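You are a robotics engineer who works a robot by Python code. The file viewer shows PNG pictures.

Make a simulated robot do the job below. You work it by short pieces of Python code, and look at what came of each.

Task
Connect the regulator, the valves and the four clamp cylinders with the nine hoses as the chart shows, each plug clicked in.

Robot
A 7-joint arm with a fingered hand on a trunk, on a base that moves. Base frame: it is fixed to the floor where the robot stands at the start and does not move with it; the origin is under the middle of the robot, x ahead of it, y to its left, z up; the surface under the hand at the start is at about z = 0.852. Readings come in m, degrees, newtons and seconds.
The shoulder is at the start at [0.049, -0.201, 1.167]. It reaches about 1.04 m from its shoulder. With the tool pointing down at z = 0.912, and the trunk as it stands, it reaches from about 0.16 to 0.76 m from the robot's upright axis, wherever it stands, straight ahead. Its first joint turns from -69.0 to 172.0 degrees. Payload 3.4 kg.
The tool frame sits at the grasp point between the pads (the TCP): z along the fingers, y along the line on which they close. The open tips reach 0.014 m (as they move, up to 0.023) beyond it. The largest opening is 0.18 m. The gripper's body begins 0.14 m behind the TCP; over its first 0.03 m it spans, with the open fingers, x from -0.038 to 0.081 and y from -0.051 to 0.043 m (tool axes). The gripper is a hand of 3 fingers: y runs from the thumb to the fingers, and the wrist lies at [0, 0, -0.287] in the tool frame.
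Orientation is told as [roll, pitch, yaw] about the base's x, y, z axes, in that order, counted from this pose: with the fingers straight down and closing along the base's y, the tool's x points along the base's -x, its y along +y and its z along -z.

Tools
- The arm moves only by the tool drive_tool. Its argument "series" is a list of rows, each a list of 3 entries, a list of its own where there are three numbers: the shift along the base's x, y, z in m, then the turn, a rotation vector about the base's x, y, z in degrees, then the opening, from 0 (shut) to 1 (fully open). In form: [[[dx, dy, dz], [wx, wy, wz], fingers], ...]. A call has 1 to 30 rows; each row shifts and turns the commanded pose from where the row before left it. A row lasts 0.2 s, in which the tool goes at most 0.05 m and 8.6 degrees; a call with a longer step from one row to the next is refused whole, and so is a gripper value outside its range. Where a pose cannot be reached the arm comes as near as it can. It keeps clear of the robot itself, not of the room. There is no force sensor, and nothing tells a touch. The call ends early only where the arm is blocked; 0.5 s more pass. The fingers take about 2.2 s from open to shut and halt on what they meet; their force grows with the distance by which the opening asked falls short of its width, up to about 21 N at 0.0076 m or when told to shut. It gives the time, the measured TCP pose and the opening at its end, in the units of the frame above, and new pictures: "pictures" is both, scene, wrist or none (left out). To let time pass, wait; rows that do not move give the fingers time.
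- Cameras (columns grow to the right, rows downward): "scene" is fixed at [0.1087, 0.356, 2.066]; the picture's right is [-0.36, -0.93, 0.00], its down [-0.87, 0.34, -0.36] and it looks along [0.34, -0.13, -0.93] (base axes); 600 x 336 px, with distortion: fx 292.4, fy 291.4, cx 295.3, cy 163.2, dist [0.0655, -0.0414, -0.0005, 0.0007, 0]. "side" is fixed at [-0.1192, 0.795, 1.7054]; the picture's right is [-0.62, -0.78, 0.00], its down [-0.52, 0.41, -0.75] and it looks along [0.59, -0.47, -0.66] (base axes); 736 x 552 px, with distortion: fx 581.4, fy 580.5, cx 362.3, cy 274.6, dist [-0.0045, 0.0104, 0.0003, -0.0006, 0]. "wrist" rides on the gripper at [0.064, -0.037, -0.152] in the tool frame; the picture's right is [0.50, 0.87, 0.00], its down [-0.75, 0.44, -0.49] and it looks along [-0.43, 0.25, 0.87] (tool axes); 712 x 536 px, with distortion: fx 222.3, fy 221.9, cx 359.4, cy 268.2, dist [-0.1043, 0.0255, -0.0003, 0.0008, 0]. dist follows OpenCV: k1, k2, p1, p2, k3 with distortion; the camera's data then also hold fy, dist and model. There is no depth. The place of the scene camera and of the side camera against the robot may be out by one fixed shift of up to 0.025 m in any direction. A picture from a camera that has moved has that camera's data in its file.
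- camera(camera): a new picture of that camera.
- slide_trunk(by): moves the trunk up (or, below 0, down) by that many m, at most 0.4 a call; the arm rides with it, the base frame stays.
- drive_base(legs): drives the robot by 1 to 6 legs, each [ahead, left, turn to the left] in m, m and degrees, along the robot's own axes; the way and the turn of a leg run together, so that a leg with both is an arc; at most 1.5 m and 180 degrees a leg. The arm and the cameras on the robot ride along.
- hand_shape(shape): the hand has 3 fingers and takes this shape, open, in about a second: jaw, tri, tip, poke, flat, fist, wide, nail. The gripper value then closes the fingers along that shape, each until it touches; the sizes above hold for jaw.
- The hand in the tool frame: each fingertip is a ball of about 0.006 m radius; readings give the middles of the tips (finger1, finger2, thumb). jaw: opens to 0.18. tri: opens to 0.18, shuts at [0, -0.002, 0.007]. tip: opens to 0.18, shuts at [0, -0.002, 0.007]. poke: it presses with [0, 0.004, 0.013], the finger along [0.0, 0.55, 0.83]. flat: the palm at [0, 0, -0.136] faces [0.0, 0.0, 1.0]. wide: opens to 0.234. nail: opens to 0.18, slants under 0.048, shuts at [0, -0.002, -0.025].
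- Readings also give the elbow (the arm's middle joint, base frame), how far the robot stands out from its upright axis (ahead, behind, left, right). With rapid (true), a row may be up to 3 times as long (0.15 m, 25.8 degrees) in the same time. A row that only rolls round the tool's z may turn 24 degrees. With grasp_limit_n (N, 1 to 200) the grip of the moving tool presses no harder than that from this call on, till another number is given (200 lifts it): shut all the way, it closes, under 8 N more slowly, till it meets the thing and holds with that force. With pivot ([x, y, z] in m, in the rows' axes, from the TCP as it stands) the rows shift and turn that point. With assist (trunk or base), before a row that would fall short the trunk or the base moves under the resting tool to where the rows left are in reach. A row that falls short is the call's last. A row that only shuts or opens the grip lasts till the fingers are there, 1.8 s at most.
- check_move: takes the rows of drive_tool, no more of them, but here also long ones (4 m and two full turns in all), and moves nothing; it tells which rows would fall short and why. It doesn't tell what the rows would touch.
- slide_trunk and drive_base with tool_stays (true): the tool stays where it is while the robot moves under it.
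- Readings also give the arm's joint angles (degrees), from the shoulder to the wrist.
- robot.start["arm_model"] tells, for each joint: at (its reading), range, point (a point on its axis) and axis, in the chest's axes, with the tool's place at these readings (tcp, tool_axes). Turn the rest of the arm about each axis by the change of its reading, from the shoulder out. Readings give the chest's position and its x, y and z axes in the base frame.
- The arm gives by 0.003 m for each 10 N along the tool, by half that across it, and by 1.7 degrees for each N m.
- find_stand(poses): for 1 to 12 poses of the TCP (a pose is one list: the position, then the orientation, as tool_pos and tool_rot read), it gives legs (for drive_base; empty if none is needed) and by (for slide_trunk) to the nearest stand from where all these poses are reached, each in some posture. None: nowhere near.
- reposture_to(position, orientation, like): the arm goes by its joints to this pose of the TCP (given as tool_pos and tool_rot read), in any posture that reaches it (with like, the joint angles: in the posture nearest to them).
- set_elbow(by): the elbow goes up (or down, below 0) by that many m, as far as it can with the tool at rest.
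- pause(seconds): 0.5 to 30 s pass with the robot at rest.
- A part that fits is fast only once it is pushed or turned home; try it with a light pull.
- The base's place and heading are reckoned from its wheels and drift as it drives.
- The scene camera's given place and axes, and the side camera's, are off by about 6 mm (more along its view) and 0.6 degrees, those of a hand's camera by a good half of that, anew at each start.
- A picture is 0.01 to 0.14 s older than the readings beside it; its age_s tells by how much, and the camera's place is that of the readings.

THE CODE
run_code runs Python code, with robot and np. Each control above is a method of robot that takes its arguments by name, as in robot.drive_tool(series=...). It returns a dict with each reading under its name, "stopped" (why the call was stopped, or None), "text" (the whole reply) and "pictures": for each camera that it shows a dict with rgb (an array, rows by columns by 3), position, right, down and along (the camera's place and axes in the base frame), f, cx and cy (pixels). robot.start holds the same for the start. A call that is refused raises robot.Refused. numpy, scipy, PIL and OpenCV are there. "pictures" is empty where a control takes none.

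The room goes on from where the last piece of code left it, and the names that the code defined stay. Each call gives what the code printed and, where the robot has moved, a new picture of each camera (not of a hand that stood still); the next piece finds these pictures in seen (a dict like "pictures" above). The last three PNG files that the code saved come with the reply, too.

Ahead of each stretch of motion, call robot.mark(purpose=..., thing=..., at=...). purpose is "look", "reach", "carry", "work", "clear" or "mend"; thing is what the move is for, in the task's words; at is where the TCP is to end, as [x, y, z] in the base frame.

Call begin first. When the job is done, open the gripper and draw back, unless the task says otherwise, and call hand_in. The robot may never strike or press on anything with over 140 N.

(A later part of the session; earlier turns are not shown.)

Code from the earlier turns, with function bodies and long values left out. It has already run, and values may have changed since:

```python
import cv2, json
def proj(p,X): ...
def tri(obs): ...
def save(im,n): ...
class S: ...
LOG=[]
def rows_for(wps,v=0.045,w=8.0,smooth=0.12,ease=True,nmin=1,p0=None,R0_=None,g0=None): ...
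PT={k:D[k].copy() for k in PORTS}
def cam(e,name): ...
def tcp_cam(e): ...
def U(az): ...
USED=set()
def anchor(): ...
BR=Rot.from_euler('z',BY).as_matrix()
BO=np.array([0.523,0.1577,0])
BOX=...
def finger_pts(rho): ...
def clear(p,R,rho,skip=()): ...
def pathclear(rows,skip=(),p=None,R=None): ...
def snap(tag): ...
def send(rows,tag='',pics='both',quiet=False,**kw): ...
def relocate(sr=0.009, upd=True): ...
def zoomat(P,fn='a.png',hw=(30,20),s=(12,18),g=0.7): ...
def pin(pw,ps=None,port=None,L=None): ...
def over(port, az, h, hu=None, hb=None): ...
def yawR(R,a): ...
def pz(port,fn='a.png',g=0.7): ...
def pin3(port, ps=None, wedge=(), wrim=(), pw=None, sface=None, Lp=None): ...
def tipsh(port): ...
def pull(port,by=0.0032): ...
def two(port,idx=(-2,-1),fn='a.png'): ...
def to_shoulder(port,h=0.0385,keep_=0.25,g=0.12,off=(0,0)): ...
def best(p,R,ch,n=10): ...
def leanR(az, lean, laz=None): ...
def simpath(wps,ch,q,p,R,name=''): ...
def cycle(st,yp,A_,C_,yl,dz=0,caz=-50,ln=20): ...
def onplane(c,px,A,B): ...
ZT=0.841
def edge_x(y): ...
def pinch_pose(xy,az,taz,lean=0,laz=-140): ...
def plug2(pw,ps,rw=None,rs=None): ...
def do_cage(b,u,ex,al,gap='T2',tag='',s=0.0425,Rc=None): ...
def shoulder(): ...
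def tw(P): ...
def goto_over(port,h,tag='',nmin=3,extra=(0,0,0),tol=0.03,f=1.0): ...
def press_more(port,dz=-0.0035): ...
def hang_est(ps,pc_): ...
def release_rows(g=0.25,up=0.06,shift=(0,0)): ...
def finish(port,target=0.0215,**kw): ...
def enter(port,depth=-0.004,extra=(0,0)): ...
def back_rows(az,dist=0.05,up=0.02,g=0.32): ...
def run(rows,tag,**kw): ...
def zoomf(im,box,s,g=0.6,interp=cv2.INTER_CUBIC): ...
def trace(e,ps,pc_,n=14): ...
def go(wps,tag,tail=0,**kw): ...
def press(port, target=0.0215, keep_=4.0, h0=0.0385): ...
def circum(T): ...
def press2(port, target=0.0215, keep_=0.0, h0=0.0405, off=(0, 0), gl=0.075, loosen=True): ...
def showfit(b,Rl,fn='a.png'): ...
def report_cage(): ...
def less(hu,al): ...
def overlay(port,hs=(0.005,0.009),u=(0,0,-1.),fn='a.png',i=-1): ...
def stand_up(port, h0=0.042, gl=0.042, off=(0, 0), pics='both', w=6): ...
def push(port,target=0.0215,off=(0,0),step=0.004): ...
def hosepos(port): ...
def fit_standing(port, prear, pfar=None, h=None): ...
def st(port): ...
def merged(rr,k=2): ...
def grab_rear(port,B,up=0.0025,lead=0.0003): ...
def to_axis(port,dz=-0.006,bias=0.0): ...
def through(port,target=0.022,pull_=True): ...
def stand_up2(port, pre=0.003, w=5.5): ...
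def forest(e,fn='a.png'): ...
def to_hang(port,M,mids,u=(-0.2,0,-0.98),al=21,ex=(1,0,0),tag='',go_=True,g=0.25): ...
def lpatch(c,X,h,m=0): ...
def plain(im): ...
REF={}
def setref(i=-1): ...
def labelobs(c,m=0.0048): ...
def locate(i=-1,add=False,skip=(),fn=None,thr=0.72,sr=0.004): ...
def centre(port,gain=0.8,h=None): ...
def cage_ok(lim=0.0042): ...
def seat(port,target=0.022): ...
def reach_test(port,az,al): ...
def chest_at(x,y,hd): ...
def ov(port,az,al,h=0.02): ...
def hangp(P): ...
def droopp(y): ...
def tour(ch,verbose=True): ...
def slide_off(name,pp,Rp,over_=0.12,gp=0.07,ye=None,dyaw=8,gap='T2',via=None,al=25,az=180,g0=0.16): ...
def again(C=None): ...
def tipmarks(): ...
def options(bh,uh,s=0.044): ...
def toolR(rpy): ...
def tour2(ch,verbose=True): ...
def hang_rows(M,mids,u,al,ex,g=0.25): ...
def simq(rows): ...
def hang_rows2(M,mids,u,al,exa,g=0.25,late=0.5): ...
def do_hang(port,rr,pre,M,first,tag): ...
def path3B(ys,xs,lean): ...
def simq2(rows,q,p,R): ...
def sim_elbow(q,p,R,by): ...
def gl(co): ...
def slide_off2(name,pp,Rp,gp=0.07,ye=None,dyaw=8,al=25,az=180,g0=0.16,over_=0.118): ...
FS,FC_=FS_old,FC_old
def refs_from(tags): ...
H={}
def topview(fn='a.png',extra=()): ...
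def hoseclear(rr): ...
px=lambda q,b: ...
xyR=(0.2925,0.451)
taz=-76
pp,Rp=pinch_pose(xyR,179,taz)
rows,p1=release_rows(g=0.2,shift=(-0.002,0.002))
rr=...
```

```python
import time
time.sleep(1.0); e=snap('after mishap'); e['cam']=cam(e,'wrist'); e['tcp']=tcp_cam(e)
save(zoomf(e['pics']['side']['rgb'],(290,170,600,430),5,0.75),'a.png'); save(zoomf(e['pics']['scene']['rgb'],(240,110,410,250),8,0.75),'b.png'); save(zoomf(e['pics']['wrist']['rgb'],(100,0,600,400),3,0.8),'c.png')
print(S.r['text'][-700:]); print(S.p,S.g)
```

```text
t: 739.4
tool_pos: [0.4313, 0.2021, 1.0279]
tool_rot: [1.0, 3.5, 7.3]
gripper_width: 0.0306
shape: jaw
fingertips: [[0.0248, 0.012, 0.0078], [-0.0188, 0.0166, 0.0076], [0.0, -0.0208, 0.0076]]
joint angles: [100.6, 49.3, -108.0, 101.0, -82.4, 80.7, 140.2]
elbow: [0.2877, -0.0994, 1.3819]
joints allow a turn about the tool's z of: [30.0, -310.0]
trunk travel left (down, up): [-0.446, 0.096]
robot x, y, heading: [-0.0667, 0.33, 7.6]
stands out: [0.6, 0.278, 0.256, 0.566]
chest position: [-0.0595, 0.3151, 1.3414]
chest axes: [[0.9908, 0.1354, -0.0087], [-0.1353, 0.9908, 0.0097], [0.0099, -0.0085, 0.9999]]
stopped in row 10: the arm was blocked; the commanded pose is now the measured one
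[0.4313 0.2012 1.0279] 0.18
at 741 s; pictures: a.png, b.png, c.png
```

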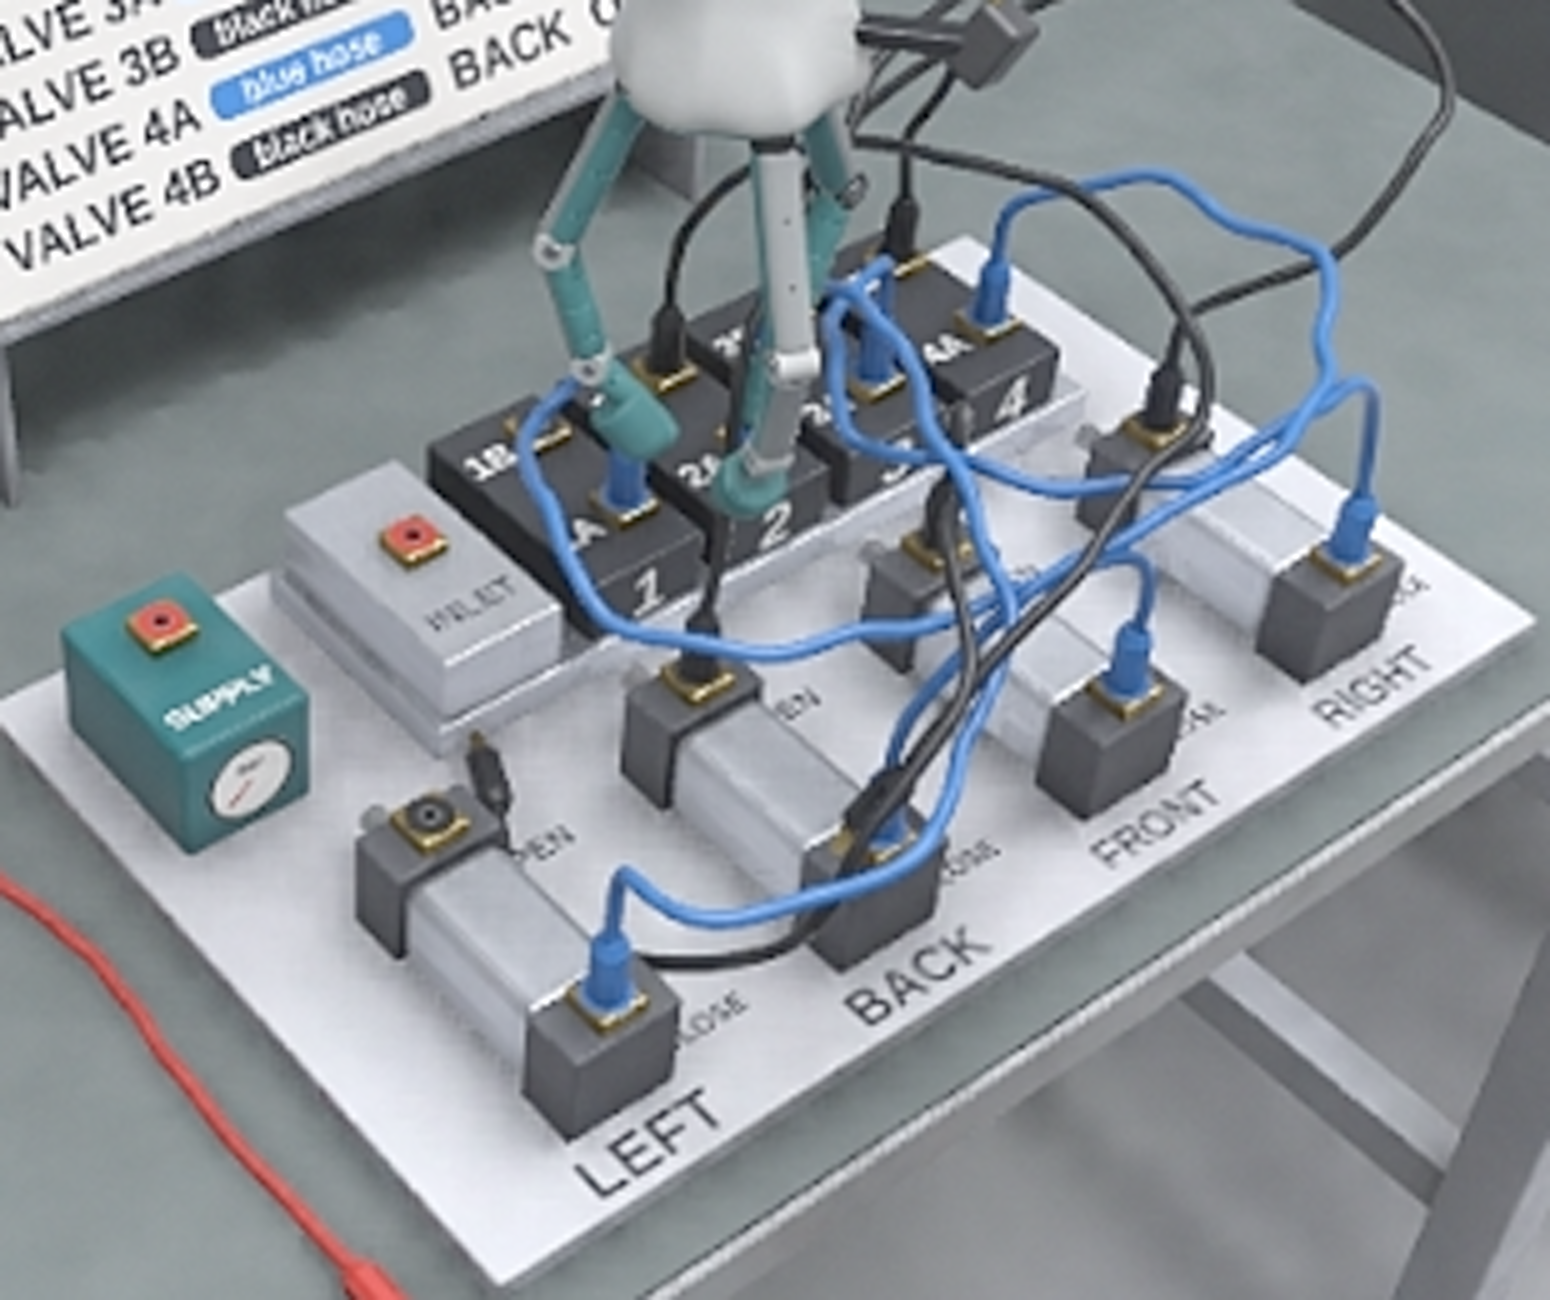

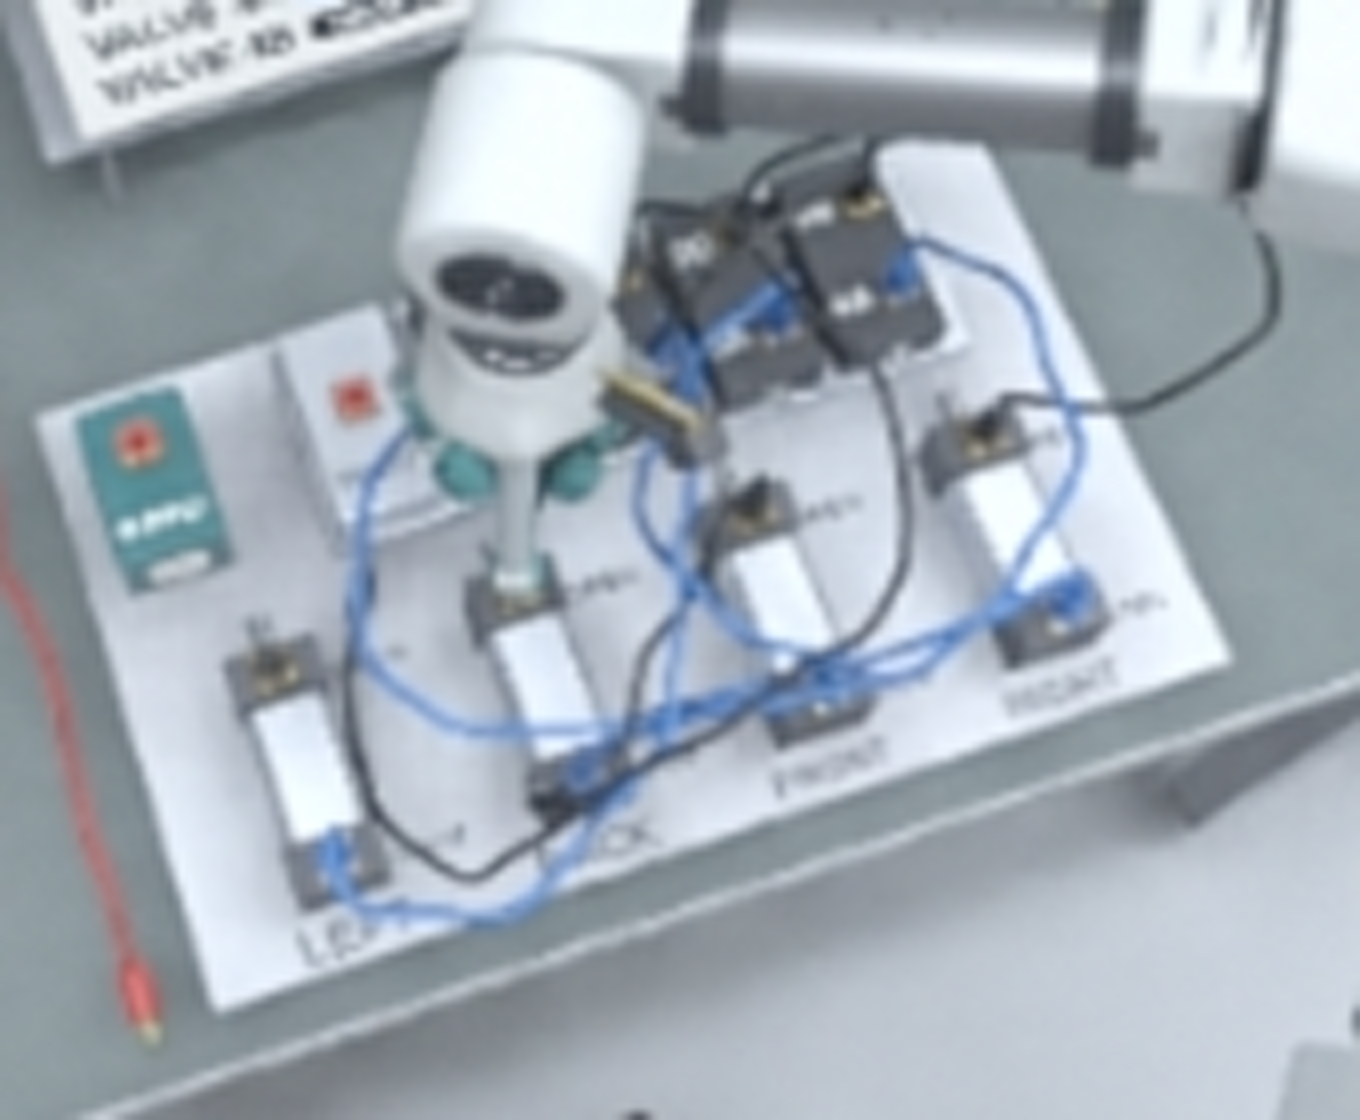

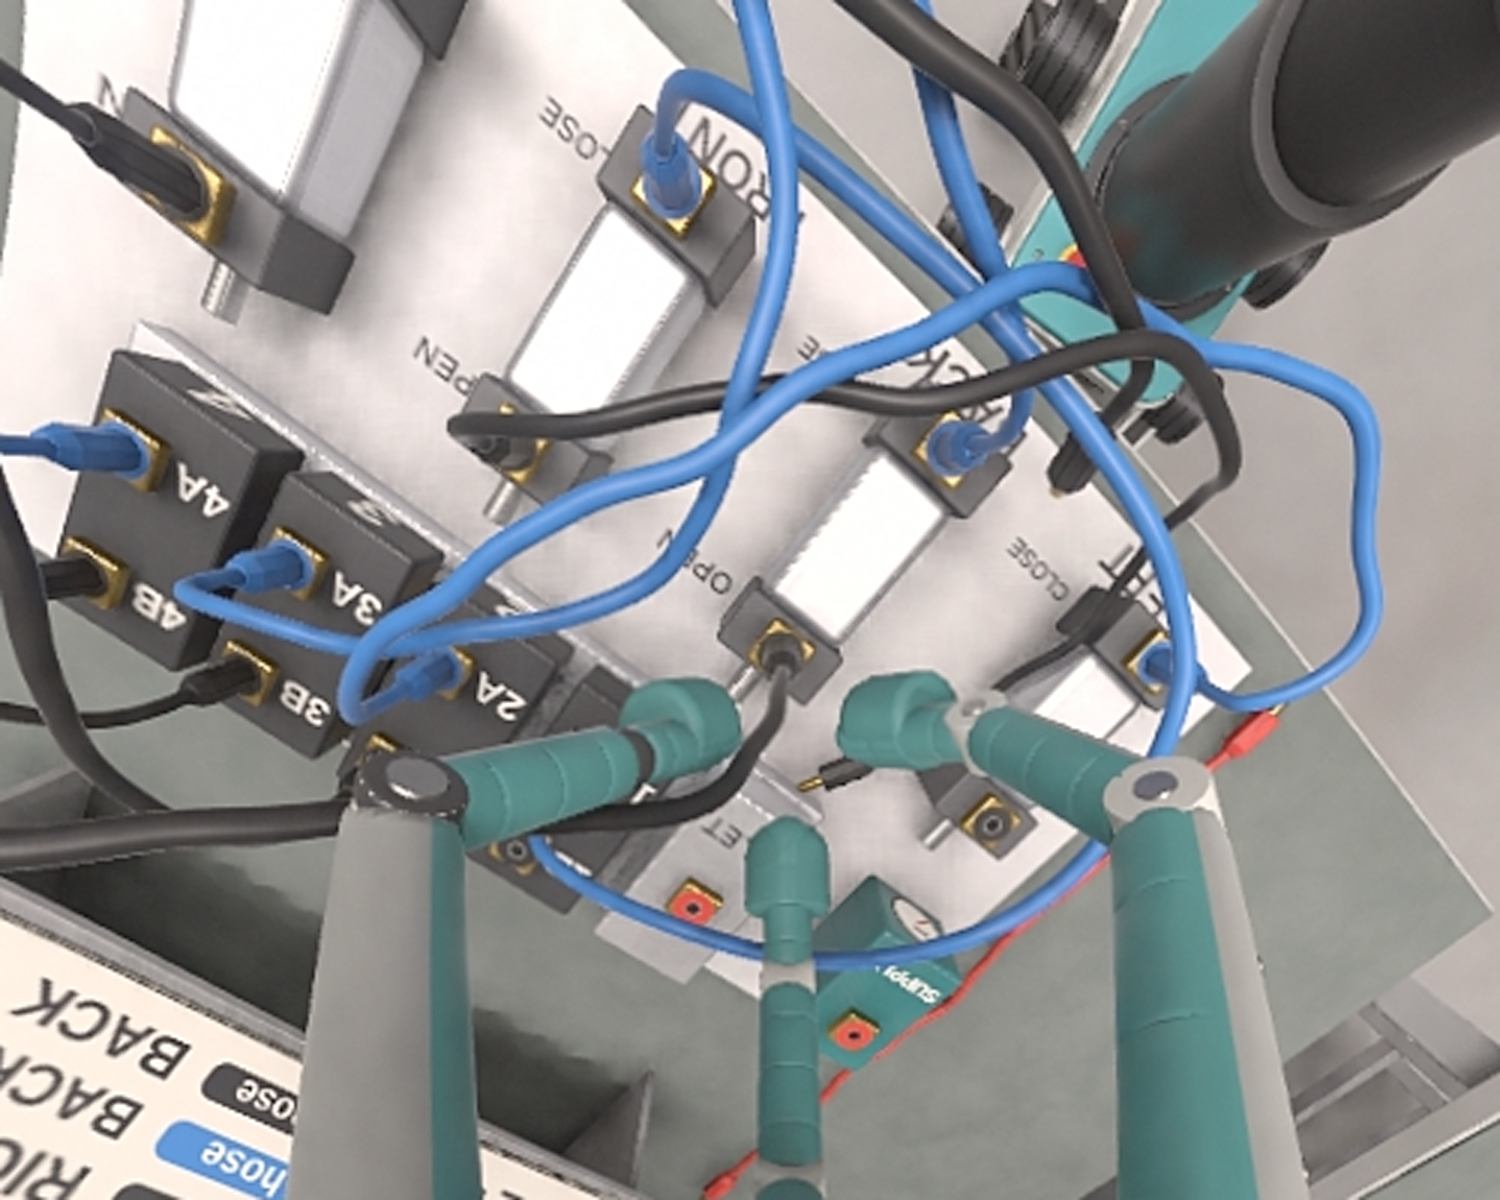

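```python
USED.discard('LO'); USED.discard('1B')
e=snap('after mishap 2'); e['cam']=cam(e,'wrist'); e['tcp']=tcp_cam(e); print(np.abs(e['pics']['side']['rgb'][200:400,350:580].astype(int)-LOG[-2]['pics']['side']['rgb'][200:400,350:580]).max())
REF.clear(); locate()
def plugsheet(e,names,camname='side',fn='a.png',hw=13,s=12,ncol=5):
    c=e.get('cam') if camname=='wrist' else cam(e,camname); ims=[]; th=np.linspace(0,2*np.pi,25)
    for n in names:
        m=proj(c,PT[n]+[0,0,0.014])[0].astype(int); b_=(int(m[0]-hw),int(m[1]-hw),int(m[0]+hw),int(m[1]+hw)); im=zoomf(c['rgb'],b_,s,0.6)
        for h,r_,col in ((0,0.0069,(255,255,0)),(0.024,0.0069,(255,255,0)),(0.030,0.003,(0,255,0))):
            ring=PT[n]+np.c_[r_*np.cos(th),r_*np.sin(th),np.full(25,h)]
            for k in np.round((proj(c,ring)+.5-b_[:2])*s-.5).astype(int): cv2.circle(im,(int(k[0]),int(k[1])),1,col,-1)
        cv2.putText(im,n,(4,22),0,0.8,(255,60,60),2); ims.append(im)
    while len(ims)%ncol: ims.append(ims[0]*0)
    save(np.vstack([np.hstack(ims[i:i+ncol]) for i in range(0,len(ims),ncol)]),fn)
plugsheet(e,['FO','2B','BO','RO','4B','1A','3A','4A','LC','BC','FC','RC','2A','3B','1B'])
plugsheet(e,['FO','BO','RO','4B','3B','2A','3A','4A','BC','FC'],'wrist','b.png',hw=26,s=6)
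```

```text
6
  located with SUP LO res 0.05 tcp-S.p [4.6 0.3 1.1] rot [-0.97 -0.71 -0.47]
at 741 s; pictures: a.png, b.png
```

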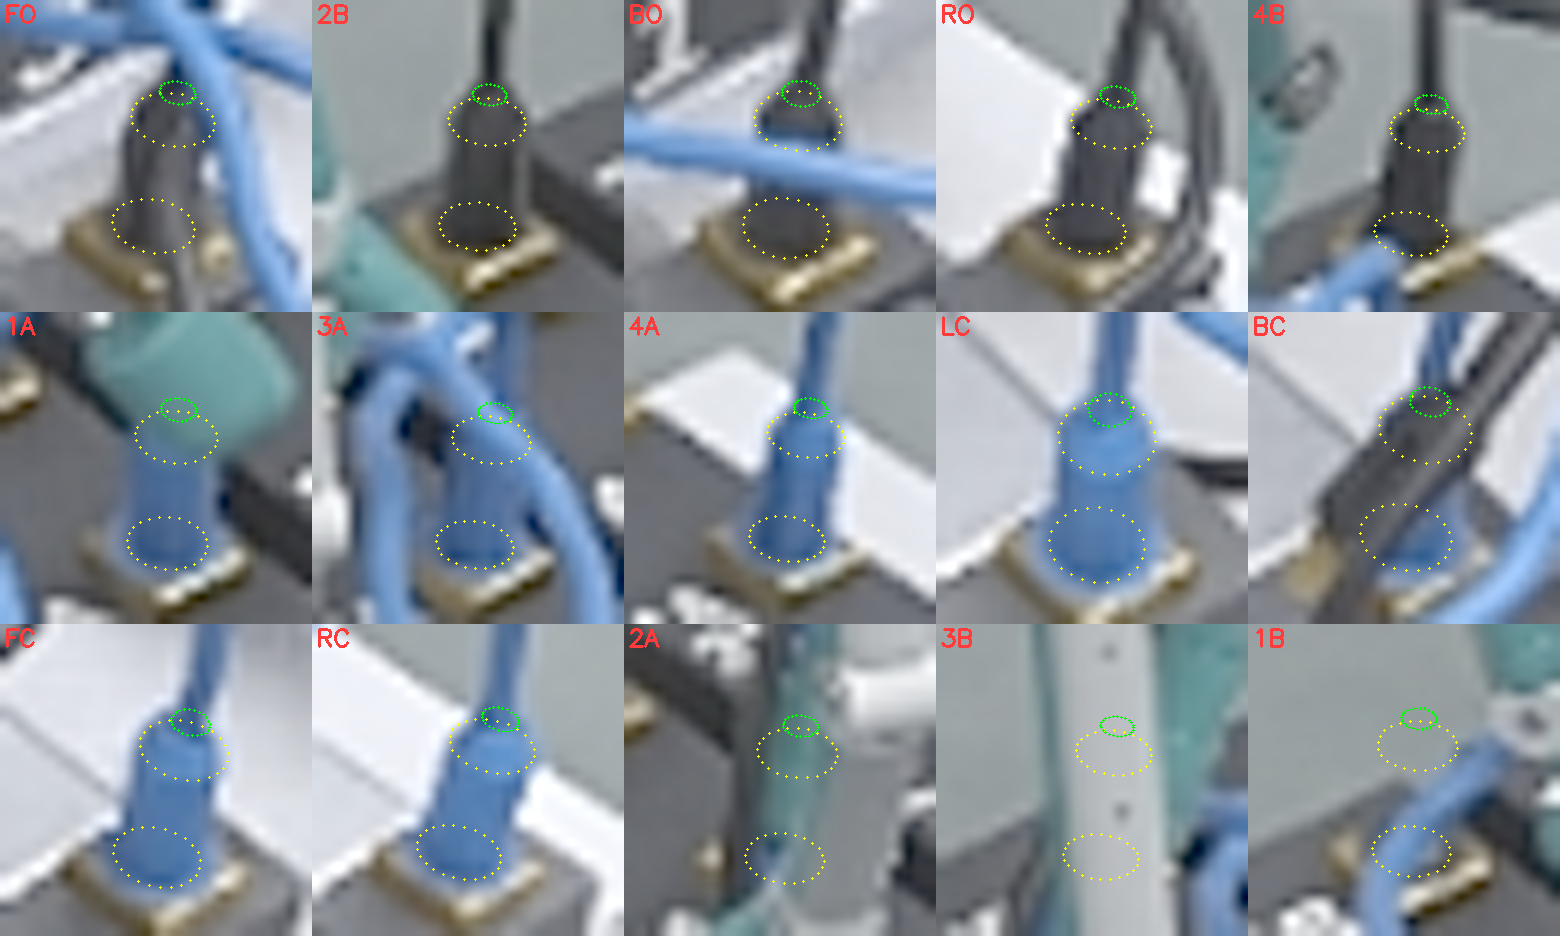

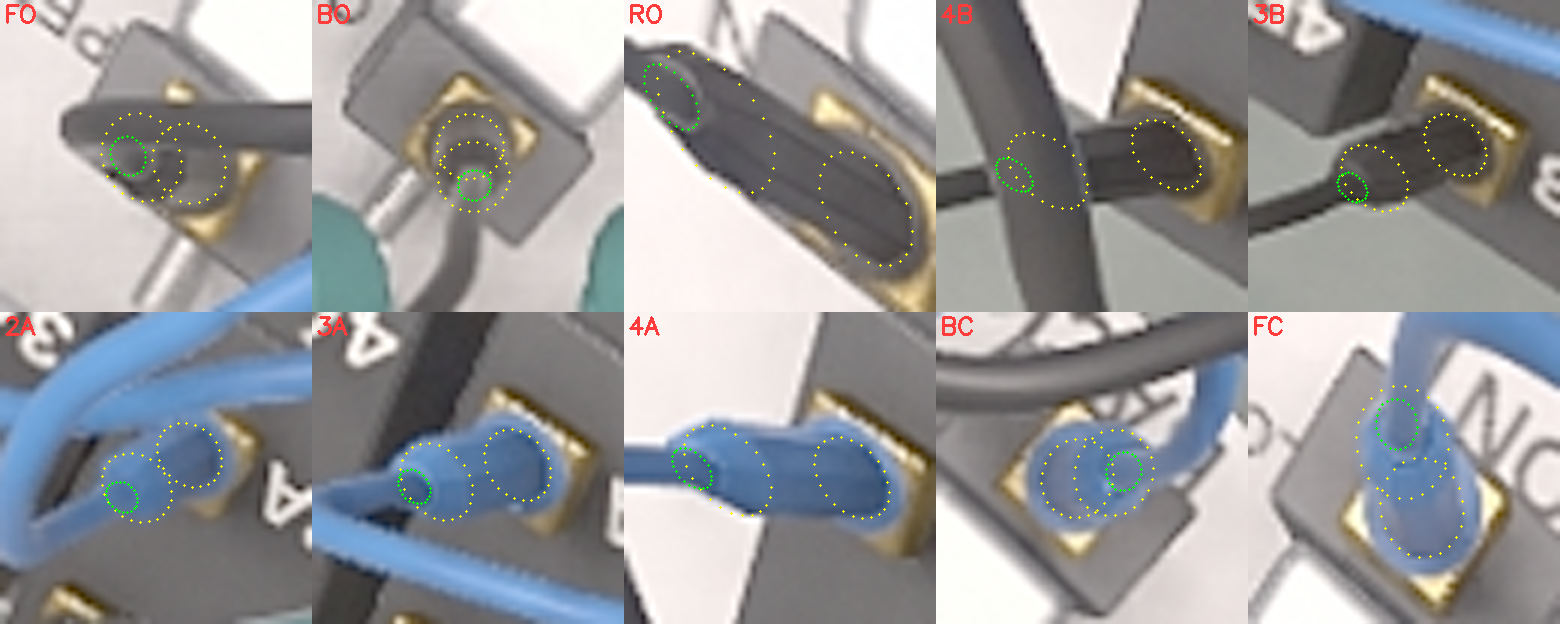

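```python
def trace2(e,ps,pc_,bs,bc,n=24):
    global FS,FC_
    o=FS,FC_; FS=lambda q:(np.array(q,float)+.5)/bs[2]-.5+bs[:2]; FC_=lambda q:(np.array(q,float)+.5)/bc[2]-.5+bc[:2]
    try: return trace(e,ps,pc_,n=n)
    finally: FS,FC_=o
bs=(290,170,5); bc=(240,110,8)
H['K2']=trace2(e,[(668,310),(680,230),(745,175),(860,140),(960,160),(1080,190),(1150,270),(1205,360),(1200,430),(1150,470),(1100,545),(1040,610),(980,675),(930,745),(895,780),(868,806)],[(632,270),(650,208),(720,215),(790,265),(880,375),(905,470),(905,560),(870,630),(800,675),(720,735),(640,770),(575,798),(550,803)],bs,bc)
H['K1']=trace2(e,[(945,490),(960,410),(955,470),(950,560),(970,640),(965,700),(920,770),(860,860),(810,925),(740,960),(650,962),(560,915),(510,840),(490,778)],[(750,495),(755,480),(712,550),(690,590),(650,650),(635,720),(610,780),(540,840),(470,878),(400,835),(365,790),(348,690),(360,620),(368,590)],bs,bc)
H['B2']=trace2(e,[(625,450),(610,385),(570,385),(525,435),(555,520),(600,610),(680,645),(780,657),(870,630),(960,620),(1050,585),(1120,555),(1145,575),(1135,625)],[(520,390),(490,365),(400,435),(365,500),(355,620),(385,690),(460,730),(600,728),(720,700),(830,680),(830,690)],bs,bc)
H['B3']=trace2(e,[(735,400),(770,320),(845,288),(900,340),(930,440),(975,510),(1010,600),(985,700),(945,820),(890,875),(800,900),(710,920),(660,905),(625,870),(612,935)],[(665,345),(680,330),(690,400),(688,560),(678,660),(650,760),(600,820),(550,880),(500,918),(410,912),(345,900),(335,860)],bs,bc)
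H['B1']=trace2(e,[(880,320),(885,265),(830,320),(845,425),(920,455),(1000,470),(1090,490),(1220,478),(1310,420),(1360,380),(1372,420),(1360,495)],[(775,315),(785,290),(700,350),(650,440),(640,510),(690,590),(760,645),(860,665),(980,620),(1070,575),(1070,595)],bs,bc)
H['B4']=trace2(e,[(995,260),(1010,210),(1080,188),(1160,175),(1230,215),(1320,255),(1330,320),(1325,400),(1260,460),(1150,520),(1040,585),(960,650),(905,720),(890,790)],[(905,270),(920,240),(1010,280),(1050,360),(1078,440),(1040,540),(980,620),(900,670),(780,690),(680,715),(610,760),(585,770)],bs,bc)
for k in ('K1','K2'): print(k,H[k].round(3).tolist())
topview()
ts=lambda q:(np.array(q,float)+.5)/5-.5+[290,170]; tw_=lambda q:(np.array(q,float)+.5)/3-.5+[100,0]
for n_,a_,b_ in (('K1 ball',(478,738),(803,786)),('K2 ball',(835,842),(1056,492))):
    print(n_,tri([(cam(e,'side'),ts(a_)),(e['cam'],tw_(b_))]))
```

```text
length 0.540
  length 0.517
  length 0.490
  length 0.564
  length 0.494
  length 0.535
K1 [[0.423, 0.079, 0.953], [0.418, 0.085, 0.974], [0.409, 0.096, 0.991], [0.395, 0.113, 0.995], [0.381, 0.13, 0.995], [0.368, 0.147, 1.003], [0.355, 0.163, 1.012], [0.339, 0.178, 1.011], [0.321, 0.191, 1.01], [0.306, 0.207, 1.004], [0.297, 0.226, 0.996], [0.292, 0.246, 0.987], [0.29, 0.262, 0.973], [0.293, 0.273, 0.953], [0.299, 0.283, 0.934], [0.311, 0.291, 0.917], [0.327, 0.298, 0.902], [0.345, 0.304, 0.892], [0.366, 0.307, 0.883], [0.387, 0.307, 0.877], [0.409, 0.302, 0.872], [0.429, 0.294, 0.866], [0.448, 0.284, 0.861], [0.467, 0.273, 0.856]]
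K2 [[0.569, 0.087, 0.953], [0.572, 0.081, 0.975], [0.565, 0.076, 0.997], [0.553, 0.068, 1.015], [0.538, 0.059, 1.03], [0.519, 0.051, 1.042], [0.498, 0.043, 1.048], [0.476, 0.037, 1.052], [0.453, 0.033, 1.058], [0.43, 0.031, 1.061], [0.407, 0.031, 1.059], [0.384, 0.035, 1.054], [0.362, 0.042, 1.05], [0.342, 0.053, 1.046], [0.326, 0.069, 1.044], [0.315, 0.09, 1.047], [0.309, 0.112, 1.05], [0.304, 0.135, 1.048], [0.3, 0.156, 1.039], [0.299, 0.177, 1.028], [0.3, 0.197, 1.016], [0.302, 0.211, 0.998], [0.306, 0.222, 0.978], [0.312, 0.232, 0.957]]
K1 ball (array([0.4908, 0.2614, 0.859 ]), [array([0.1, 0. ]), array([-0. ,  0.1])])
K2 ball (array([0.3221, 0.2404, 0.9298]), [array([0.2, 0. ]), array([-0. ,  0.3])])
at 741 s; pictures: a.png
```

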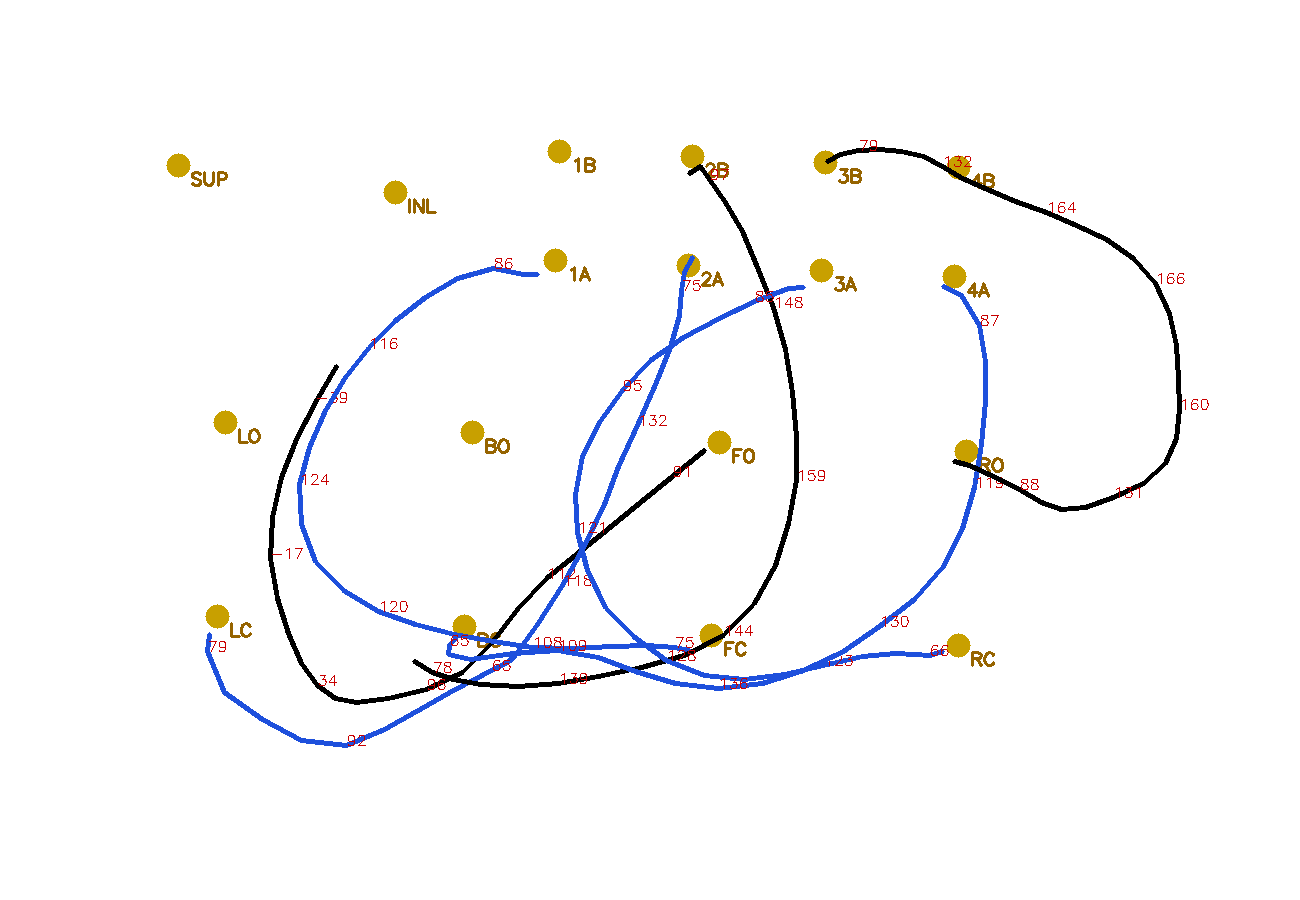

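```python
print({k:((c_-h_).round(3).tolist(),(c_+h_).round(3).tolist()) for k,(c_,h_) in BOX.items()}); print(BO,BR,ZT)
for rho in (0.008,0.02): print(rho,(finger_pts(rho)[0][:24]*1e3).round(0).tolist(),(finger_pts(rho)[1][:24]*1e3).round(1))
save(zoomf(e['pics']['side']['rgb'],(360,295,420,365),14,0.7),'a.png'); save(zoomf(e['pics']['wrist']['rgb'],(345,200,465,300),10,0.7),'b.png')
```

```text
{'table': ([-0.265, -0.62, 0.79], [0.44, 0.57, 0.841]), 'board': ([-0.238, -0.309, 0.84], [0.1, 0.249, 0.851]), 'inlet': ([-0.029, 0.055, 0.85], [0.081, 0.115, 0.904]), 'supply': ([-0.02, 0.17, 0.85], [0.066, 0.232, 0.912]), 'shelf': ([0.195, -0.257, 0.943], [0.405, 0.204, 0.955]), 'legL': ([0.215, 0.165, 0.84], [0.39, 0.175, 0.95]), 'legR': ([0.215, -0.228, 0.84], [0.39, -0.218, 0.95]), 'wall': ([0.5, -1.5, 0.0], [0.6, 1.5, 2.0]), 'valve1': ([-0.03, -0.018, 0.85], [0.08, 0.043, 0.904]), 'valve2': ([-0.03, -0.088, 0.85], [0.08, -0.027, 0.904]), 'valve3': ([-0.03, -0.158, 0.85], [0.08, -0.097, 0.904]), 'valve4': ([-0.03, -0.228, 0.85], [0.08, -0.167, 0.904]), 'cylL': ([-0.209, 0.146, 0.85], [-0.078, 0.194, 0.9]), 'cylB': ([-0.209, 0.016, 0.85], [-0.078, 0.064, 0.9]), 'cylF': ([-0.208, -0.114, 0.85], [-0.078, -0.066, 0.9]), 'cylR': ([-0.208, -0.244, 0.85], [-0.078, -0.196, 0.9]), 'pSUP': ([0.032, 0.19, 0.89], [0.052, 0.21, 0.918]), 'pINL': ([0.022, 0.075, 0.89], [0.042, 0.095, 0.91]), 'p1B': ([0.047, -0.01, 0.89], [0.067, 0.01, 0.91]), 'p2B': ([0.047, -0.08, 0.89], [0.067, -0.06, 0.91]), 'p3B': ([0.047, -0.15, 0.89], [0.067, -0.13, 0.91]), 'p4B': ([0.047, -0.22, 0.89], [0.067, -0.2, 0.91]), 'p1A': ([-0.01, -0.01, 0.89], [0.01, 0.01, 0.91]), 'p2A': ([-0.01, -0.08, 0.89], [0.01, -0.06, 0.91]), 'p3A': ([-0.01, -0.15, 0.89], [0.01, -0.13, 0.91]), 'p4A': ([-0.01, -0.22, 0.89], [0.01,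 -0.2, 0.91]), 'pLO': ([-0.102, 0.16, 0.89], [-0.082, 0.18, 0.906]), 'pBO': ([-0.102, 0.03, 0.89], [-0.082, 0.05, 0.906]), 'pFO': ([-0.102, -0.1, 0.89], [-0.082, -0.08, 0.906]), 'pRO': ([-0.102, -0.23, 0.89], [-0.082, -0.21, 0.906]), 'pLC': ([-0.205, 0.16, 0.89], [-0.185, 0.18, 0.906]), 'pBC': ([-0.205, 0.03, 0.89], [-0.185, 0.05, 0.906]), 'pFC': ([-0.204, -0.1, 0.89], [-0.184, -0.08, 0.906]), 'pRC': ([-0.204, -0.23, 0.89], [-0.184, -0.21, 0.906])}
[0.523  0.1577 0.    ] [[ 0.9992  0.0407  0.    ]
 [-0.0407  0.9992 -0.    ]
 [-0.      0.      1.    ]] 0.841
0.008 [[7.0, 4.0, 8.0], [10.0, 6.0, 4.0], [13.0, 7.0, -0.0], [16.0, 9.0, -4.0], [19.0, 11.0, -8.0], [22.0, 13.0, -12.0], [25.0, 14.0, -16.0], [28.0, 16.0, -20.0], [31.0, 18.0, -24.0], [33.0, 19.0, -30.0], [35.0, 20.0, -36.0], [37.0, 21.0, -42.0], [39.0, 22.0, -48.0], [40.0, 23.0, -54.0], [42.0, 24.0, -60.0], [44.0, 26.0, -66.0], [46.0, 27.0, -72.0], [44.0, 25.0, -80.0], [42.0, 24.0, -89.0], [39.0, 23.0, -97.0], [37.0, 21.0, -106.0], [35.0, 20.0, -114.0], [32.0, 19.0, -123.0], [30.0, 17.0, -131.0]] [6. 6. 6. 6. 6. 6. 6. 6. 7. 7. 7. 7. 7. 7. 7. 7. 8. 8. 8. 8. 8. 8. 8. 8.]
0.02 [[17.0, 10.0, 8.0], [20.0, 12.0, 3.0], [23.0, 13.0, -1.0], [26.0, 15.0, -5.0], [28.0, 16.0, -9.0], [31.0, 18.0, -13.0], [34.0, 20.0, -17.0], [37.0, 21.0, -21.0], [39.0, 23.0, -25.0], [41.0, 24.0, -31.0], [42.0, 24.0, -37.0], [44.0, 25.0, -43.0], [45.0, 26.0, -49.0], [47.0, 27.0, -56.0], [48.0, 28.0, -62.0], [50.0, 29.0, -68.0], [51.0, 30.0, -74.0], [48.0, 28.0, -82.0], [45.0, 26.0, -90.0], [42.0, 24.0, -99.0], [39.0, 23.0, -107.0], [37.0, 21.0, -115.0], [34.0, 19.0, -123.0], [31.0, 18.0, -132.0]] [6. 6. 6. 6. 6. 6. 6. 6. 7. 7. 7. 7. 7. 7. 7. 7. 8. 8. 8. 8. 8. 8. 8. 8.]
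at 741 s; pictures: a.png, b.png
```

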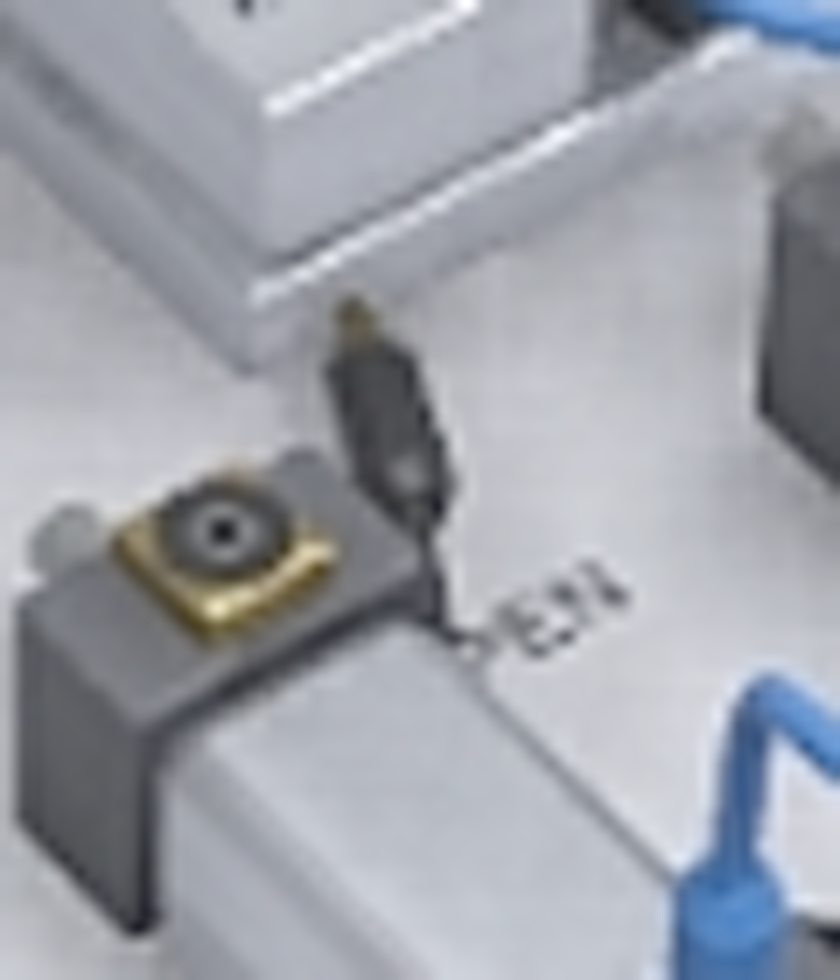

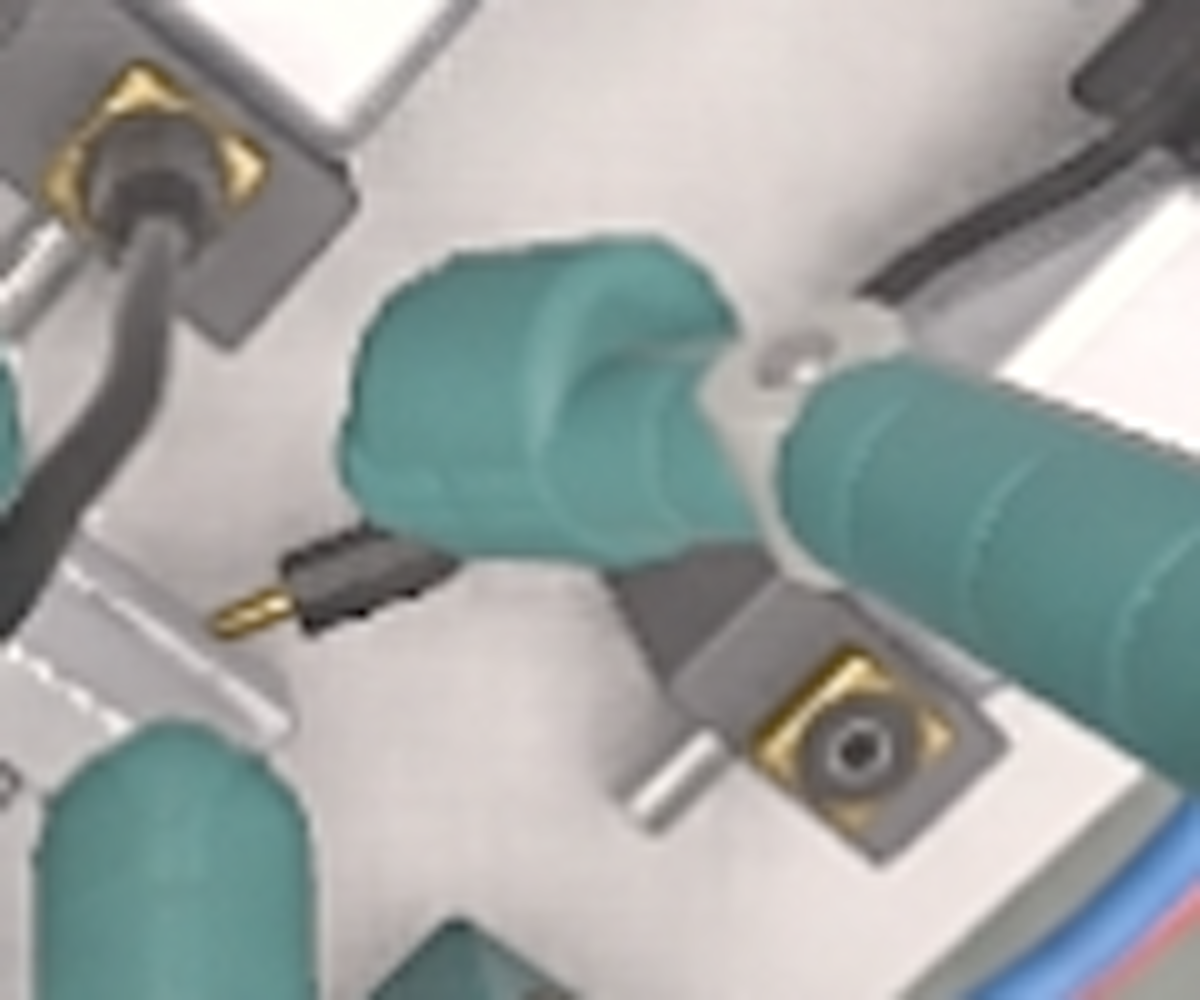

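```python
bK1=np.array([0.4908,0.2614,0.859]); azK1=-28
BOX['base']=(np.array([0.027,-0.055,0.858]),np.array([0.061,0.178,0.008]))   # the valves' base plate
BOX['rodL']=(np.array([-0.066,0.17,0.875]),np.array([0.013,0.005,0.005])); BOX['rodB']=(np.array([-0.066,0.04,0.875]),np.array([0.013,0.005,0.005]))
res=[]
for s_ in (0.0245,0.030,0.055,0.07):
    c_=bK1-s_*U(azK1); c_[2]=0.851+0.0056+(0.002 if s_>0.04 else 0)
    for taz in range(-180,180,10):
        sk=abs((taz-azK1)%180-90)
        if sk>32: continue
        for lean,laz in [(0,0)]+[(l,a) for l in (10,20) for a in range(0,360,45)]:
            R_=leanR(taz,lean,laz); p_=c_-R_@np.array([0,-0.003,0.007])
            cl=min(clear(p_+[0,0,0.001],R_,r_,skip=('board','table'))[0] for r_ in (0.009,0.0175)); res.append((round(cl*1e3,1),s_,taz,lean,laz,sk))
for s_ in (0.0245,0.030,0.055,0.07):
    print(s_,sorted([r for r in res if r[1]==s_],reverse=True)[:6]); print('   upright',sorted([r for r in res if r[1]==s_ and r[3]==0],reverse=True)[:4])
```

```text
0.0245 [(np.float64(10.4), 0.0245, 60, 20, 180, 2), (np.float64(10.0), 0.0245, 50, 20, 180, 12), (np.float64(9.3), 0.0245, 50, 20, 225, 12), (np.float64(8.7), 0.0245, 50, 10, 180, 12), (np.float64(8.6), 0.0245, 50, 20, 135, 12), (np.float64(8.6), 0.0245, 50, 10, 135, 12)]
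   upright [(np.float64(6.1), 0.0245, 50, 0, 0, 12), (np.float64(3.6), 0.0245, 40, 0, 0, 22), (np.float64(1.2), 0.0245, -90, 0, 0, 28), (np.float64(-0.1), 0.0245, 30, 0, 0, 32)]
0.03 [(np.float64(14.2), 0.03, 50, 10, 180, 12), (np.float64(13.5), 0.03, 50, 10, 225, 12), (np.float64(12.3), 0.03, 50, 10, 135, 12), (np.float64(11.9), 0.03, 60, 20, 225, 2), (np.float64(11.4), 0.03, 60, 10, 180, 2), (np.float64(11.2), 0.03, 50, 20, 225, 12)]
   upright [(np.float64(11.0), 0.03, 50, 0, 0, 12), (np.float64(8.7), 0.03, 40, 0, 0, 22), (np.float64(3.7), 0.03, 30, 0, 0, 32), (np.float64(3.2), 0.03, 60, 0, 0, 2)]
0.055 [(np.float64(3.9), 0.055, 40, 20, 315, 22), (np.float64(2.6), 0.055, 40, 10, 315, 22), (np.float64(2.1), 0.055, 50, 20, 315, 12), (np.float64(1.9), 0.055, 40, 20, 0, 22), (np.float64(1.6), 0.055, 40, 10, 0, 22), (np.float64(1.4), 0.055, 50, 20, 270, 12)]
   upright [(np.float64(1.3), 0.055, 40, 0, 0, 22), (np.float64(0.3), 0.055, 50, 0, 0, 12), (np.float64(-3.4), 0.055, 60, 0, 0, 2), (np.float64(-6.4), 0.055, 30, 0, 0, 32)]
0.07 [(np.float64(-2.4), 0.07, 30, 20, 315, 32), (np.float64(-4.6), 0.07, 30, 20, 225, 32), (np.float64(-5.8), 0.07, -90, 20, 270, 28), (np.float64(-6.0), 0.07, -90, 20, 315, 28), (np.float64(-6.2), 0.07, 40, 20, 315, 22), (np.float64(-6.2), 0.07, 30, 10, 270, 32)]
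   upright [(np.float64(-8.8), 0.07, 40, 0, 0, 22), (np.float64(-11.6), 0.07, 50, 0, 0, 12), (np.float64(-12.0), 0.07, 30, 0, 0, 32), (np.float64(-14.8), 0.07, 60, 0, 0, 2)]
at 741 s; pictures: none, as the robot has not moved
```

```python
def pinchP(b,az,taz,s_=0.028,lean=0,laz=0,zs=0.851):
    R_=leanR(taz,lean,laz); c_=np.r_[b[:2],0]-s_*U(az); c_[2]=zs+0.0056; return c_-R_@np.array([0,-0.003,0.007]),R_
pp,Rp=pinchP(bK1,azK1,50,lean=9,laz=150); pre=pp+[-0.004,0.004,0.055]
S.p,S.R=[x.copy() for x in LOG[-1]['tcp']]; S.g=0.18
H['K4']=trace2(e,[(703,620),(715,560),(735,440),(748,340),(800,220),(850,130),(890,70),(950,25),(950,80),(910,130),(903,195)],[(515,585),(520,540),(560,440),(620,330),(720,170),(800,90),(870,120),(865,190)],bs,bc); print(H['K4'][::3].round(3).tolist())
wps=[(S.p+[-0.002,0.012,0.055],S.R,0.18,0.02),((0.435,0.29,1.115),leanR(-45,0),0.16,0.03),((0.445,0.365,1.07),leanR(25,4,150),0.14,0.03),((0.45,0.35,0.975),Rp,0.14,0.025),(pre+[-0.003,0.012,0.012],Rp,0.14,0.018),(pre,Rp,0.14,0.012)]
rr=rows_for(wps,smooth=0.08); pathclear(rr); hoseclear(rr); Q,E=simq(rr+[[(pp-pre).tolist(),[0,0,0],0.14]]); print(E.max(),Q.min(0).round(),Q.max(0).round(),Q[-1].round()); print(len(rr),robot.check_move(series=merged(rr))['text'][:100])
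```

```text
length 0.883
[[0.426, 0.206, 0.946], [0.444, 0.181, 1.047], [0.511, 0.11, 0.994], [0.574, 0.042, 0.925], [0.637, -0.025, 0.856], [0.646, -0.073, 0.884], [0.594, -0.045, 0.982], [0.548, -0.037, 1.026]]
  least clearance 19.2 mm ('cylL', 24) row 24 of 27
K4:5 K4:1 K4:19 K4:33 K4:48 B2:57 B2:64 B2:69 B2:67 B2:63 B2:59 B2:56 B2:54 B2:54 B2:56 B2:60 B2:59 B2:47 B2:33 B2:27 B2:20 B2:9 B2:-4 B2:1 B2:6 B2:-3 B2:-5
4.6377898959029964e-05 [  86.   25. -112.   92. -105.   68.   23.] [ 106.   49. -102.  100.  -79.   86.  141.] [  86.   33. -112.   92. -105.   68.   23.]
27 every row is in reach
fingertips at the last pose, as now bent (base frame): [[0.466, 0.258, 0.914],
at 741 s; pictures: scene, wrist, side
```

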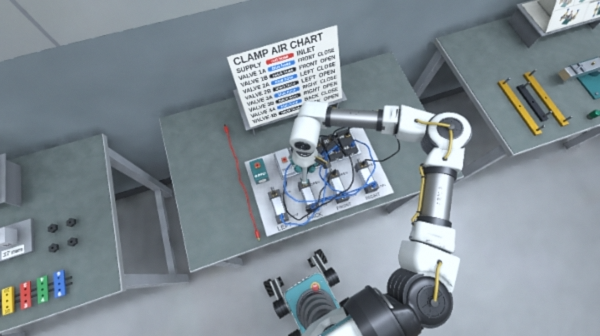

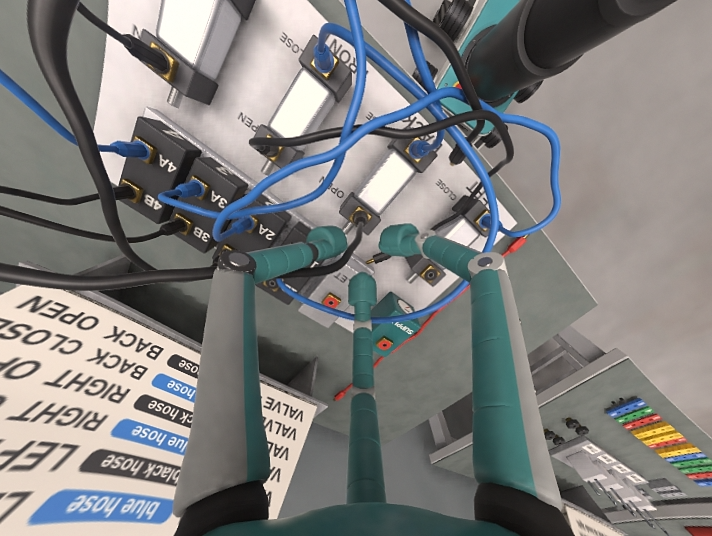

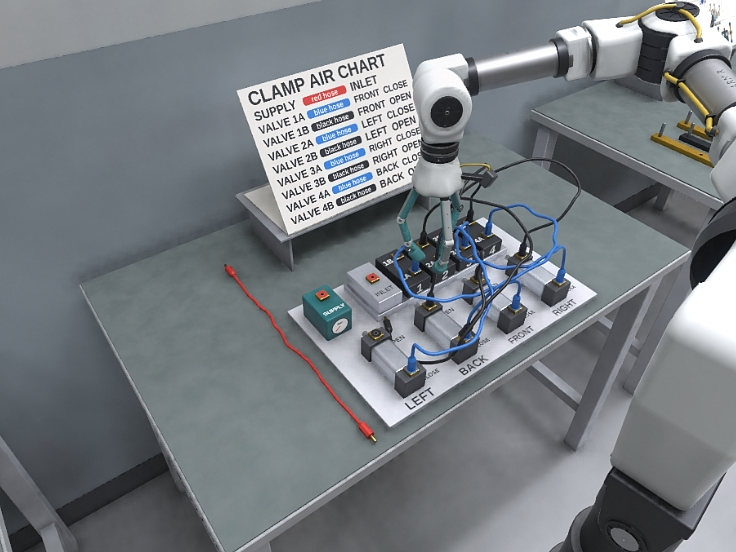

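```python
del H['K4']
robot.mark(purpose='mend',thing='black plug pulled out of valve 1B',at=pp.tolist())
r=go([(S.p+[-0.008,0.016,0.05],S.R,0.18,0.016),((0.425,0.26,1.11),leanR(-70,0),0.16,0.025)],'risen')
e=LOG[-1]; e['cam']=cam(e,'wrist'); e['tcp']=tcp_cam(e); REF.clear(); relocate(upd=False); locate()
```

```text
least clearance 115.5 mm ('pBO', 24) row 0 of 7
sim n 7 q [ 107.   43. -104.  102.  -79.   86.  135.] worst 0.0002 margin 29 elbow [ 0.31 -0.08  1.42]
t 742.7 stop None pos [0.4227 0.2608 1.1104] err [-2.3  0.8  0.4] rot [0.1 0.  0.1] w 0.0283 q [107, 43, -104, 103, -79, 86, 135] tips [[17.6, 10.8, 8.2], [-17.7, 10.4, 8.0], [0.0, -20.8, 7.6]]
  offsets {'SUP': [0.7, -0.1], '1B': [0.7, -1.0]}
  too few
  located: TOO FEW marks ['1B']
at 743 s; pictures: scene, wrist, side
```

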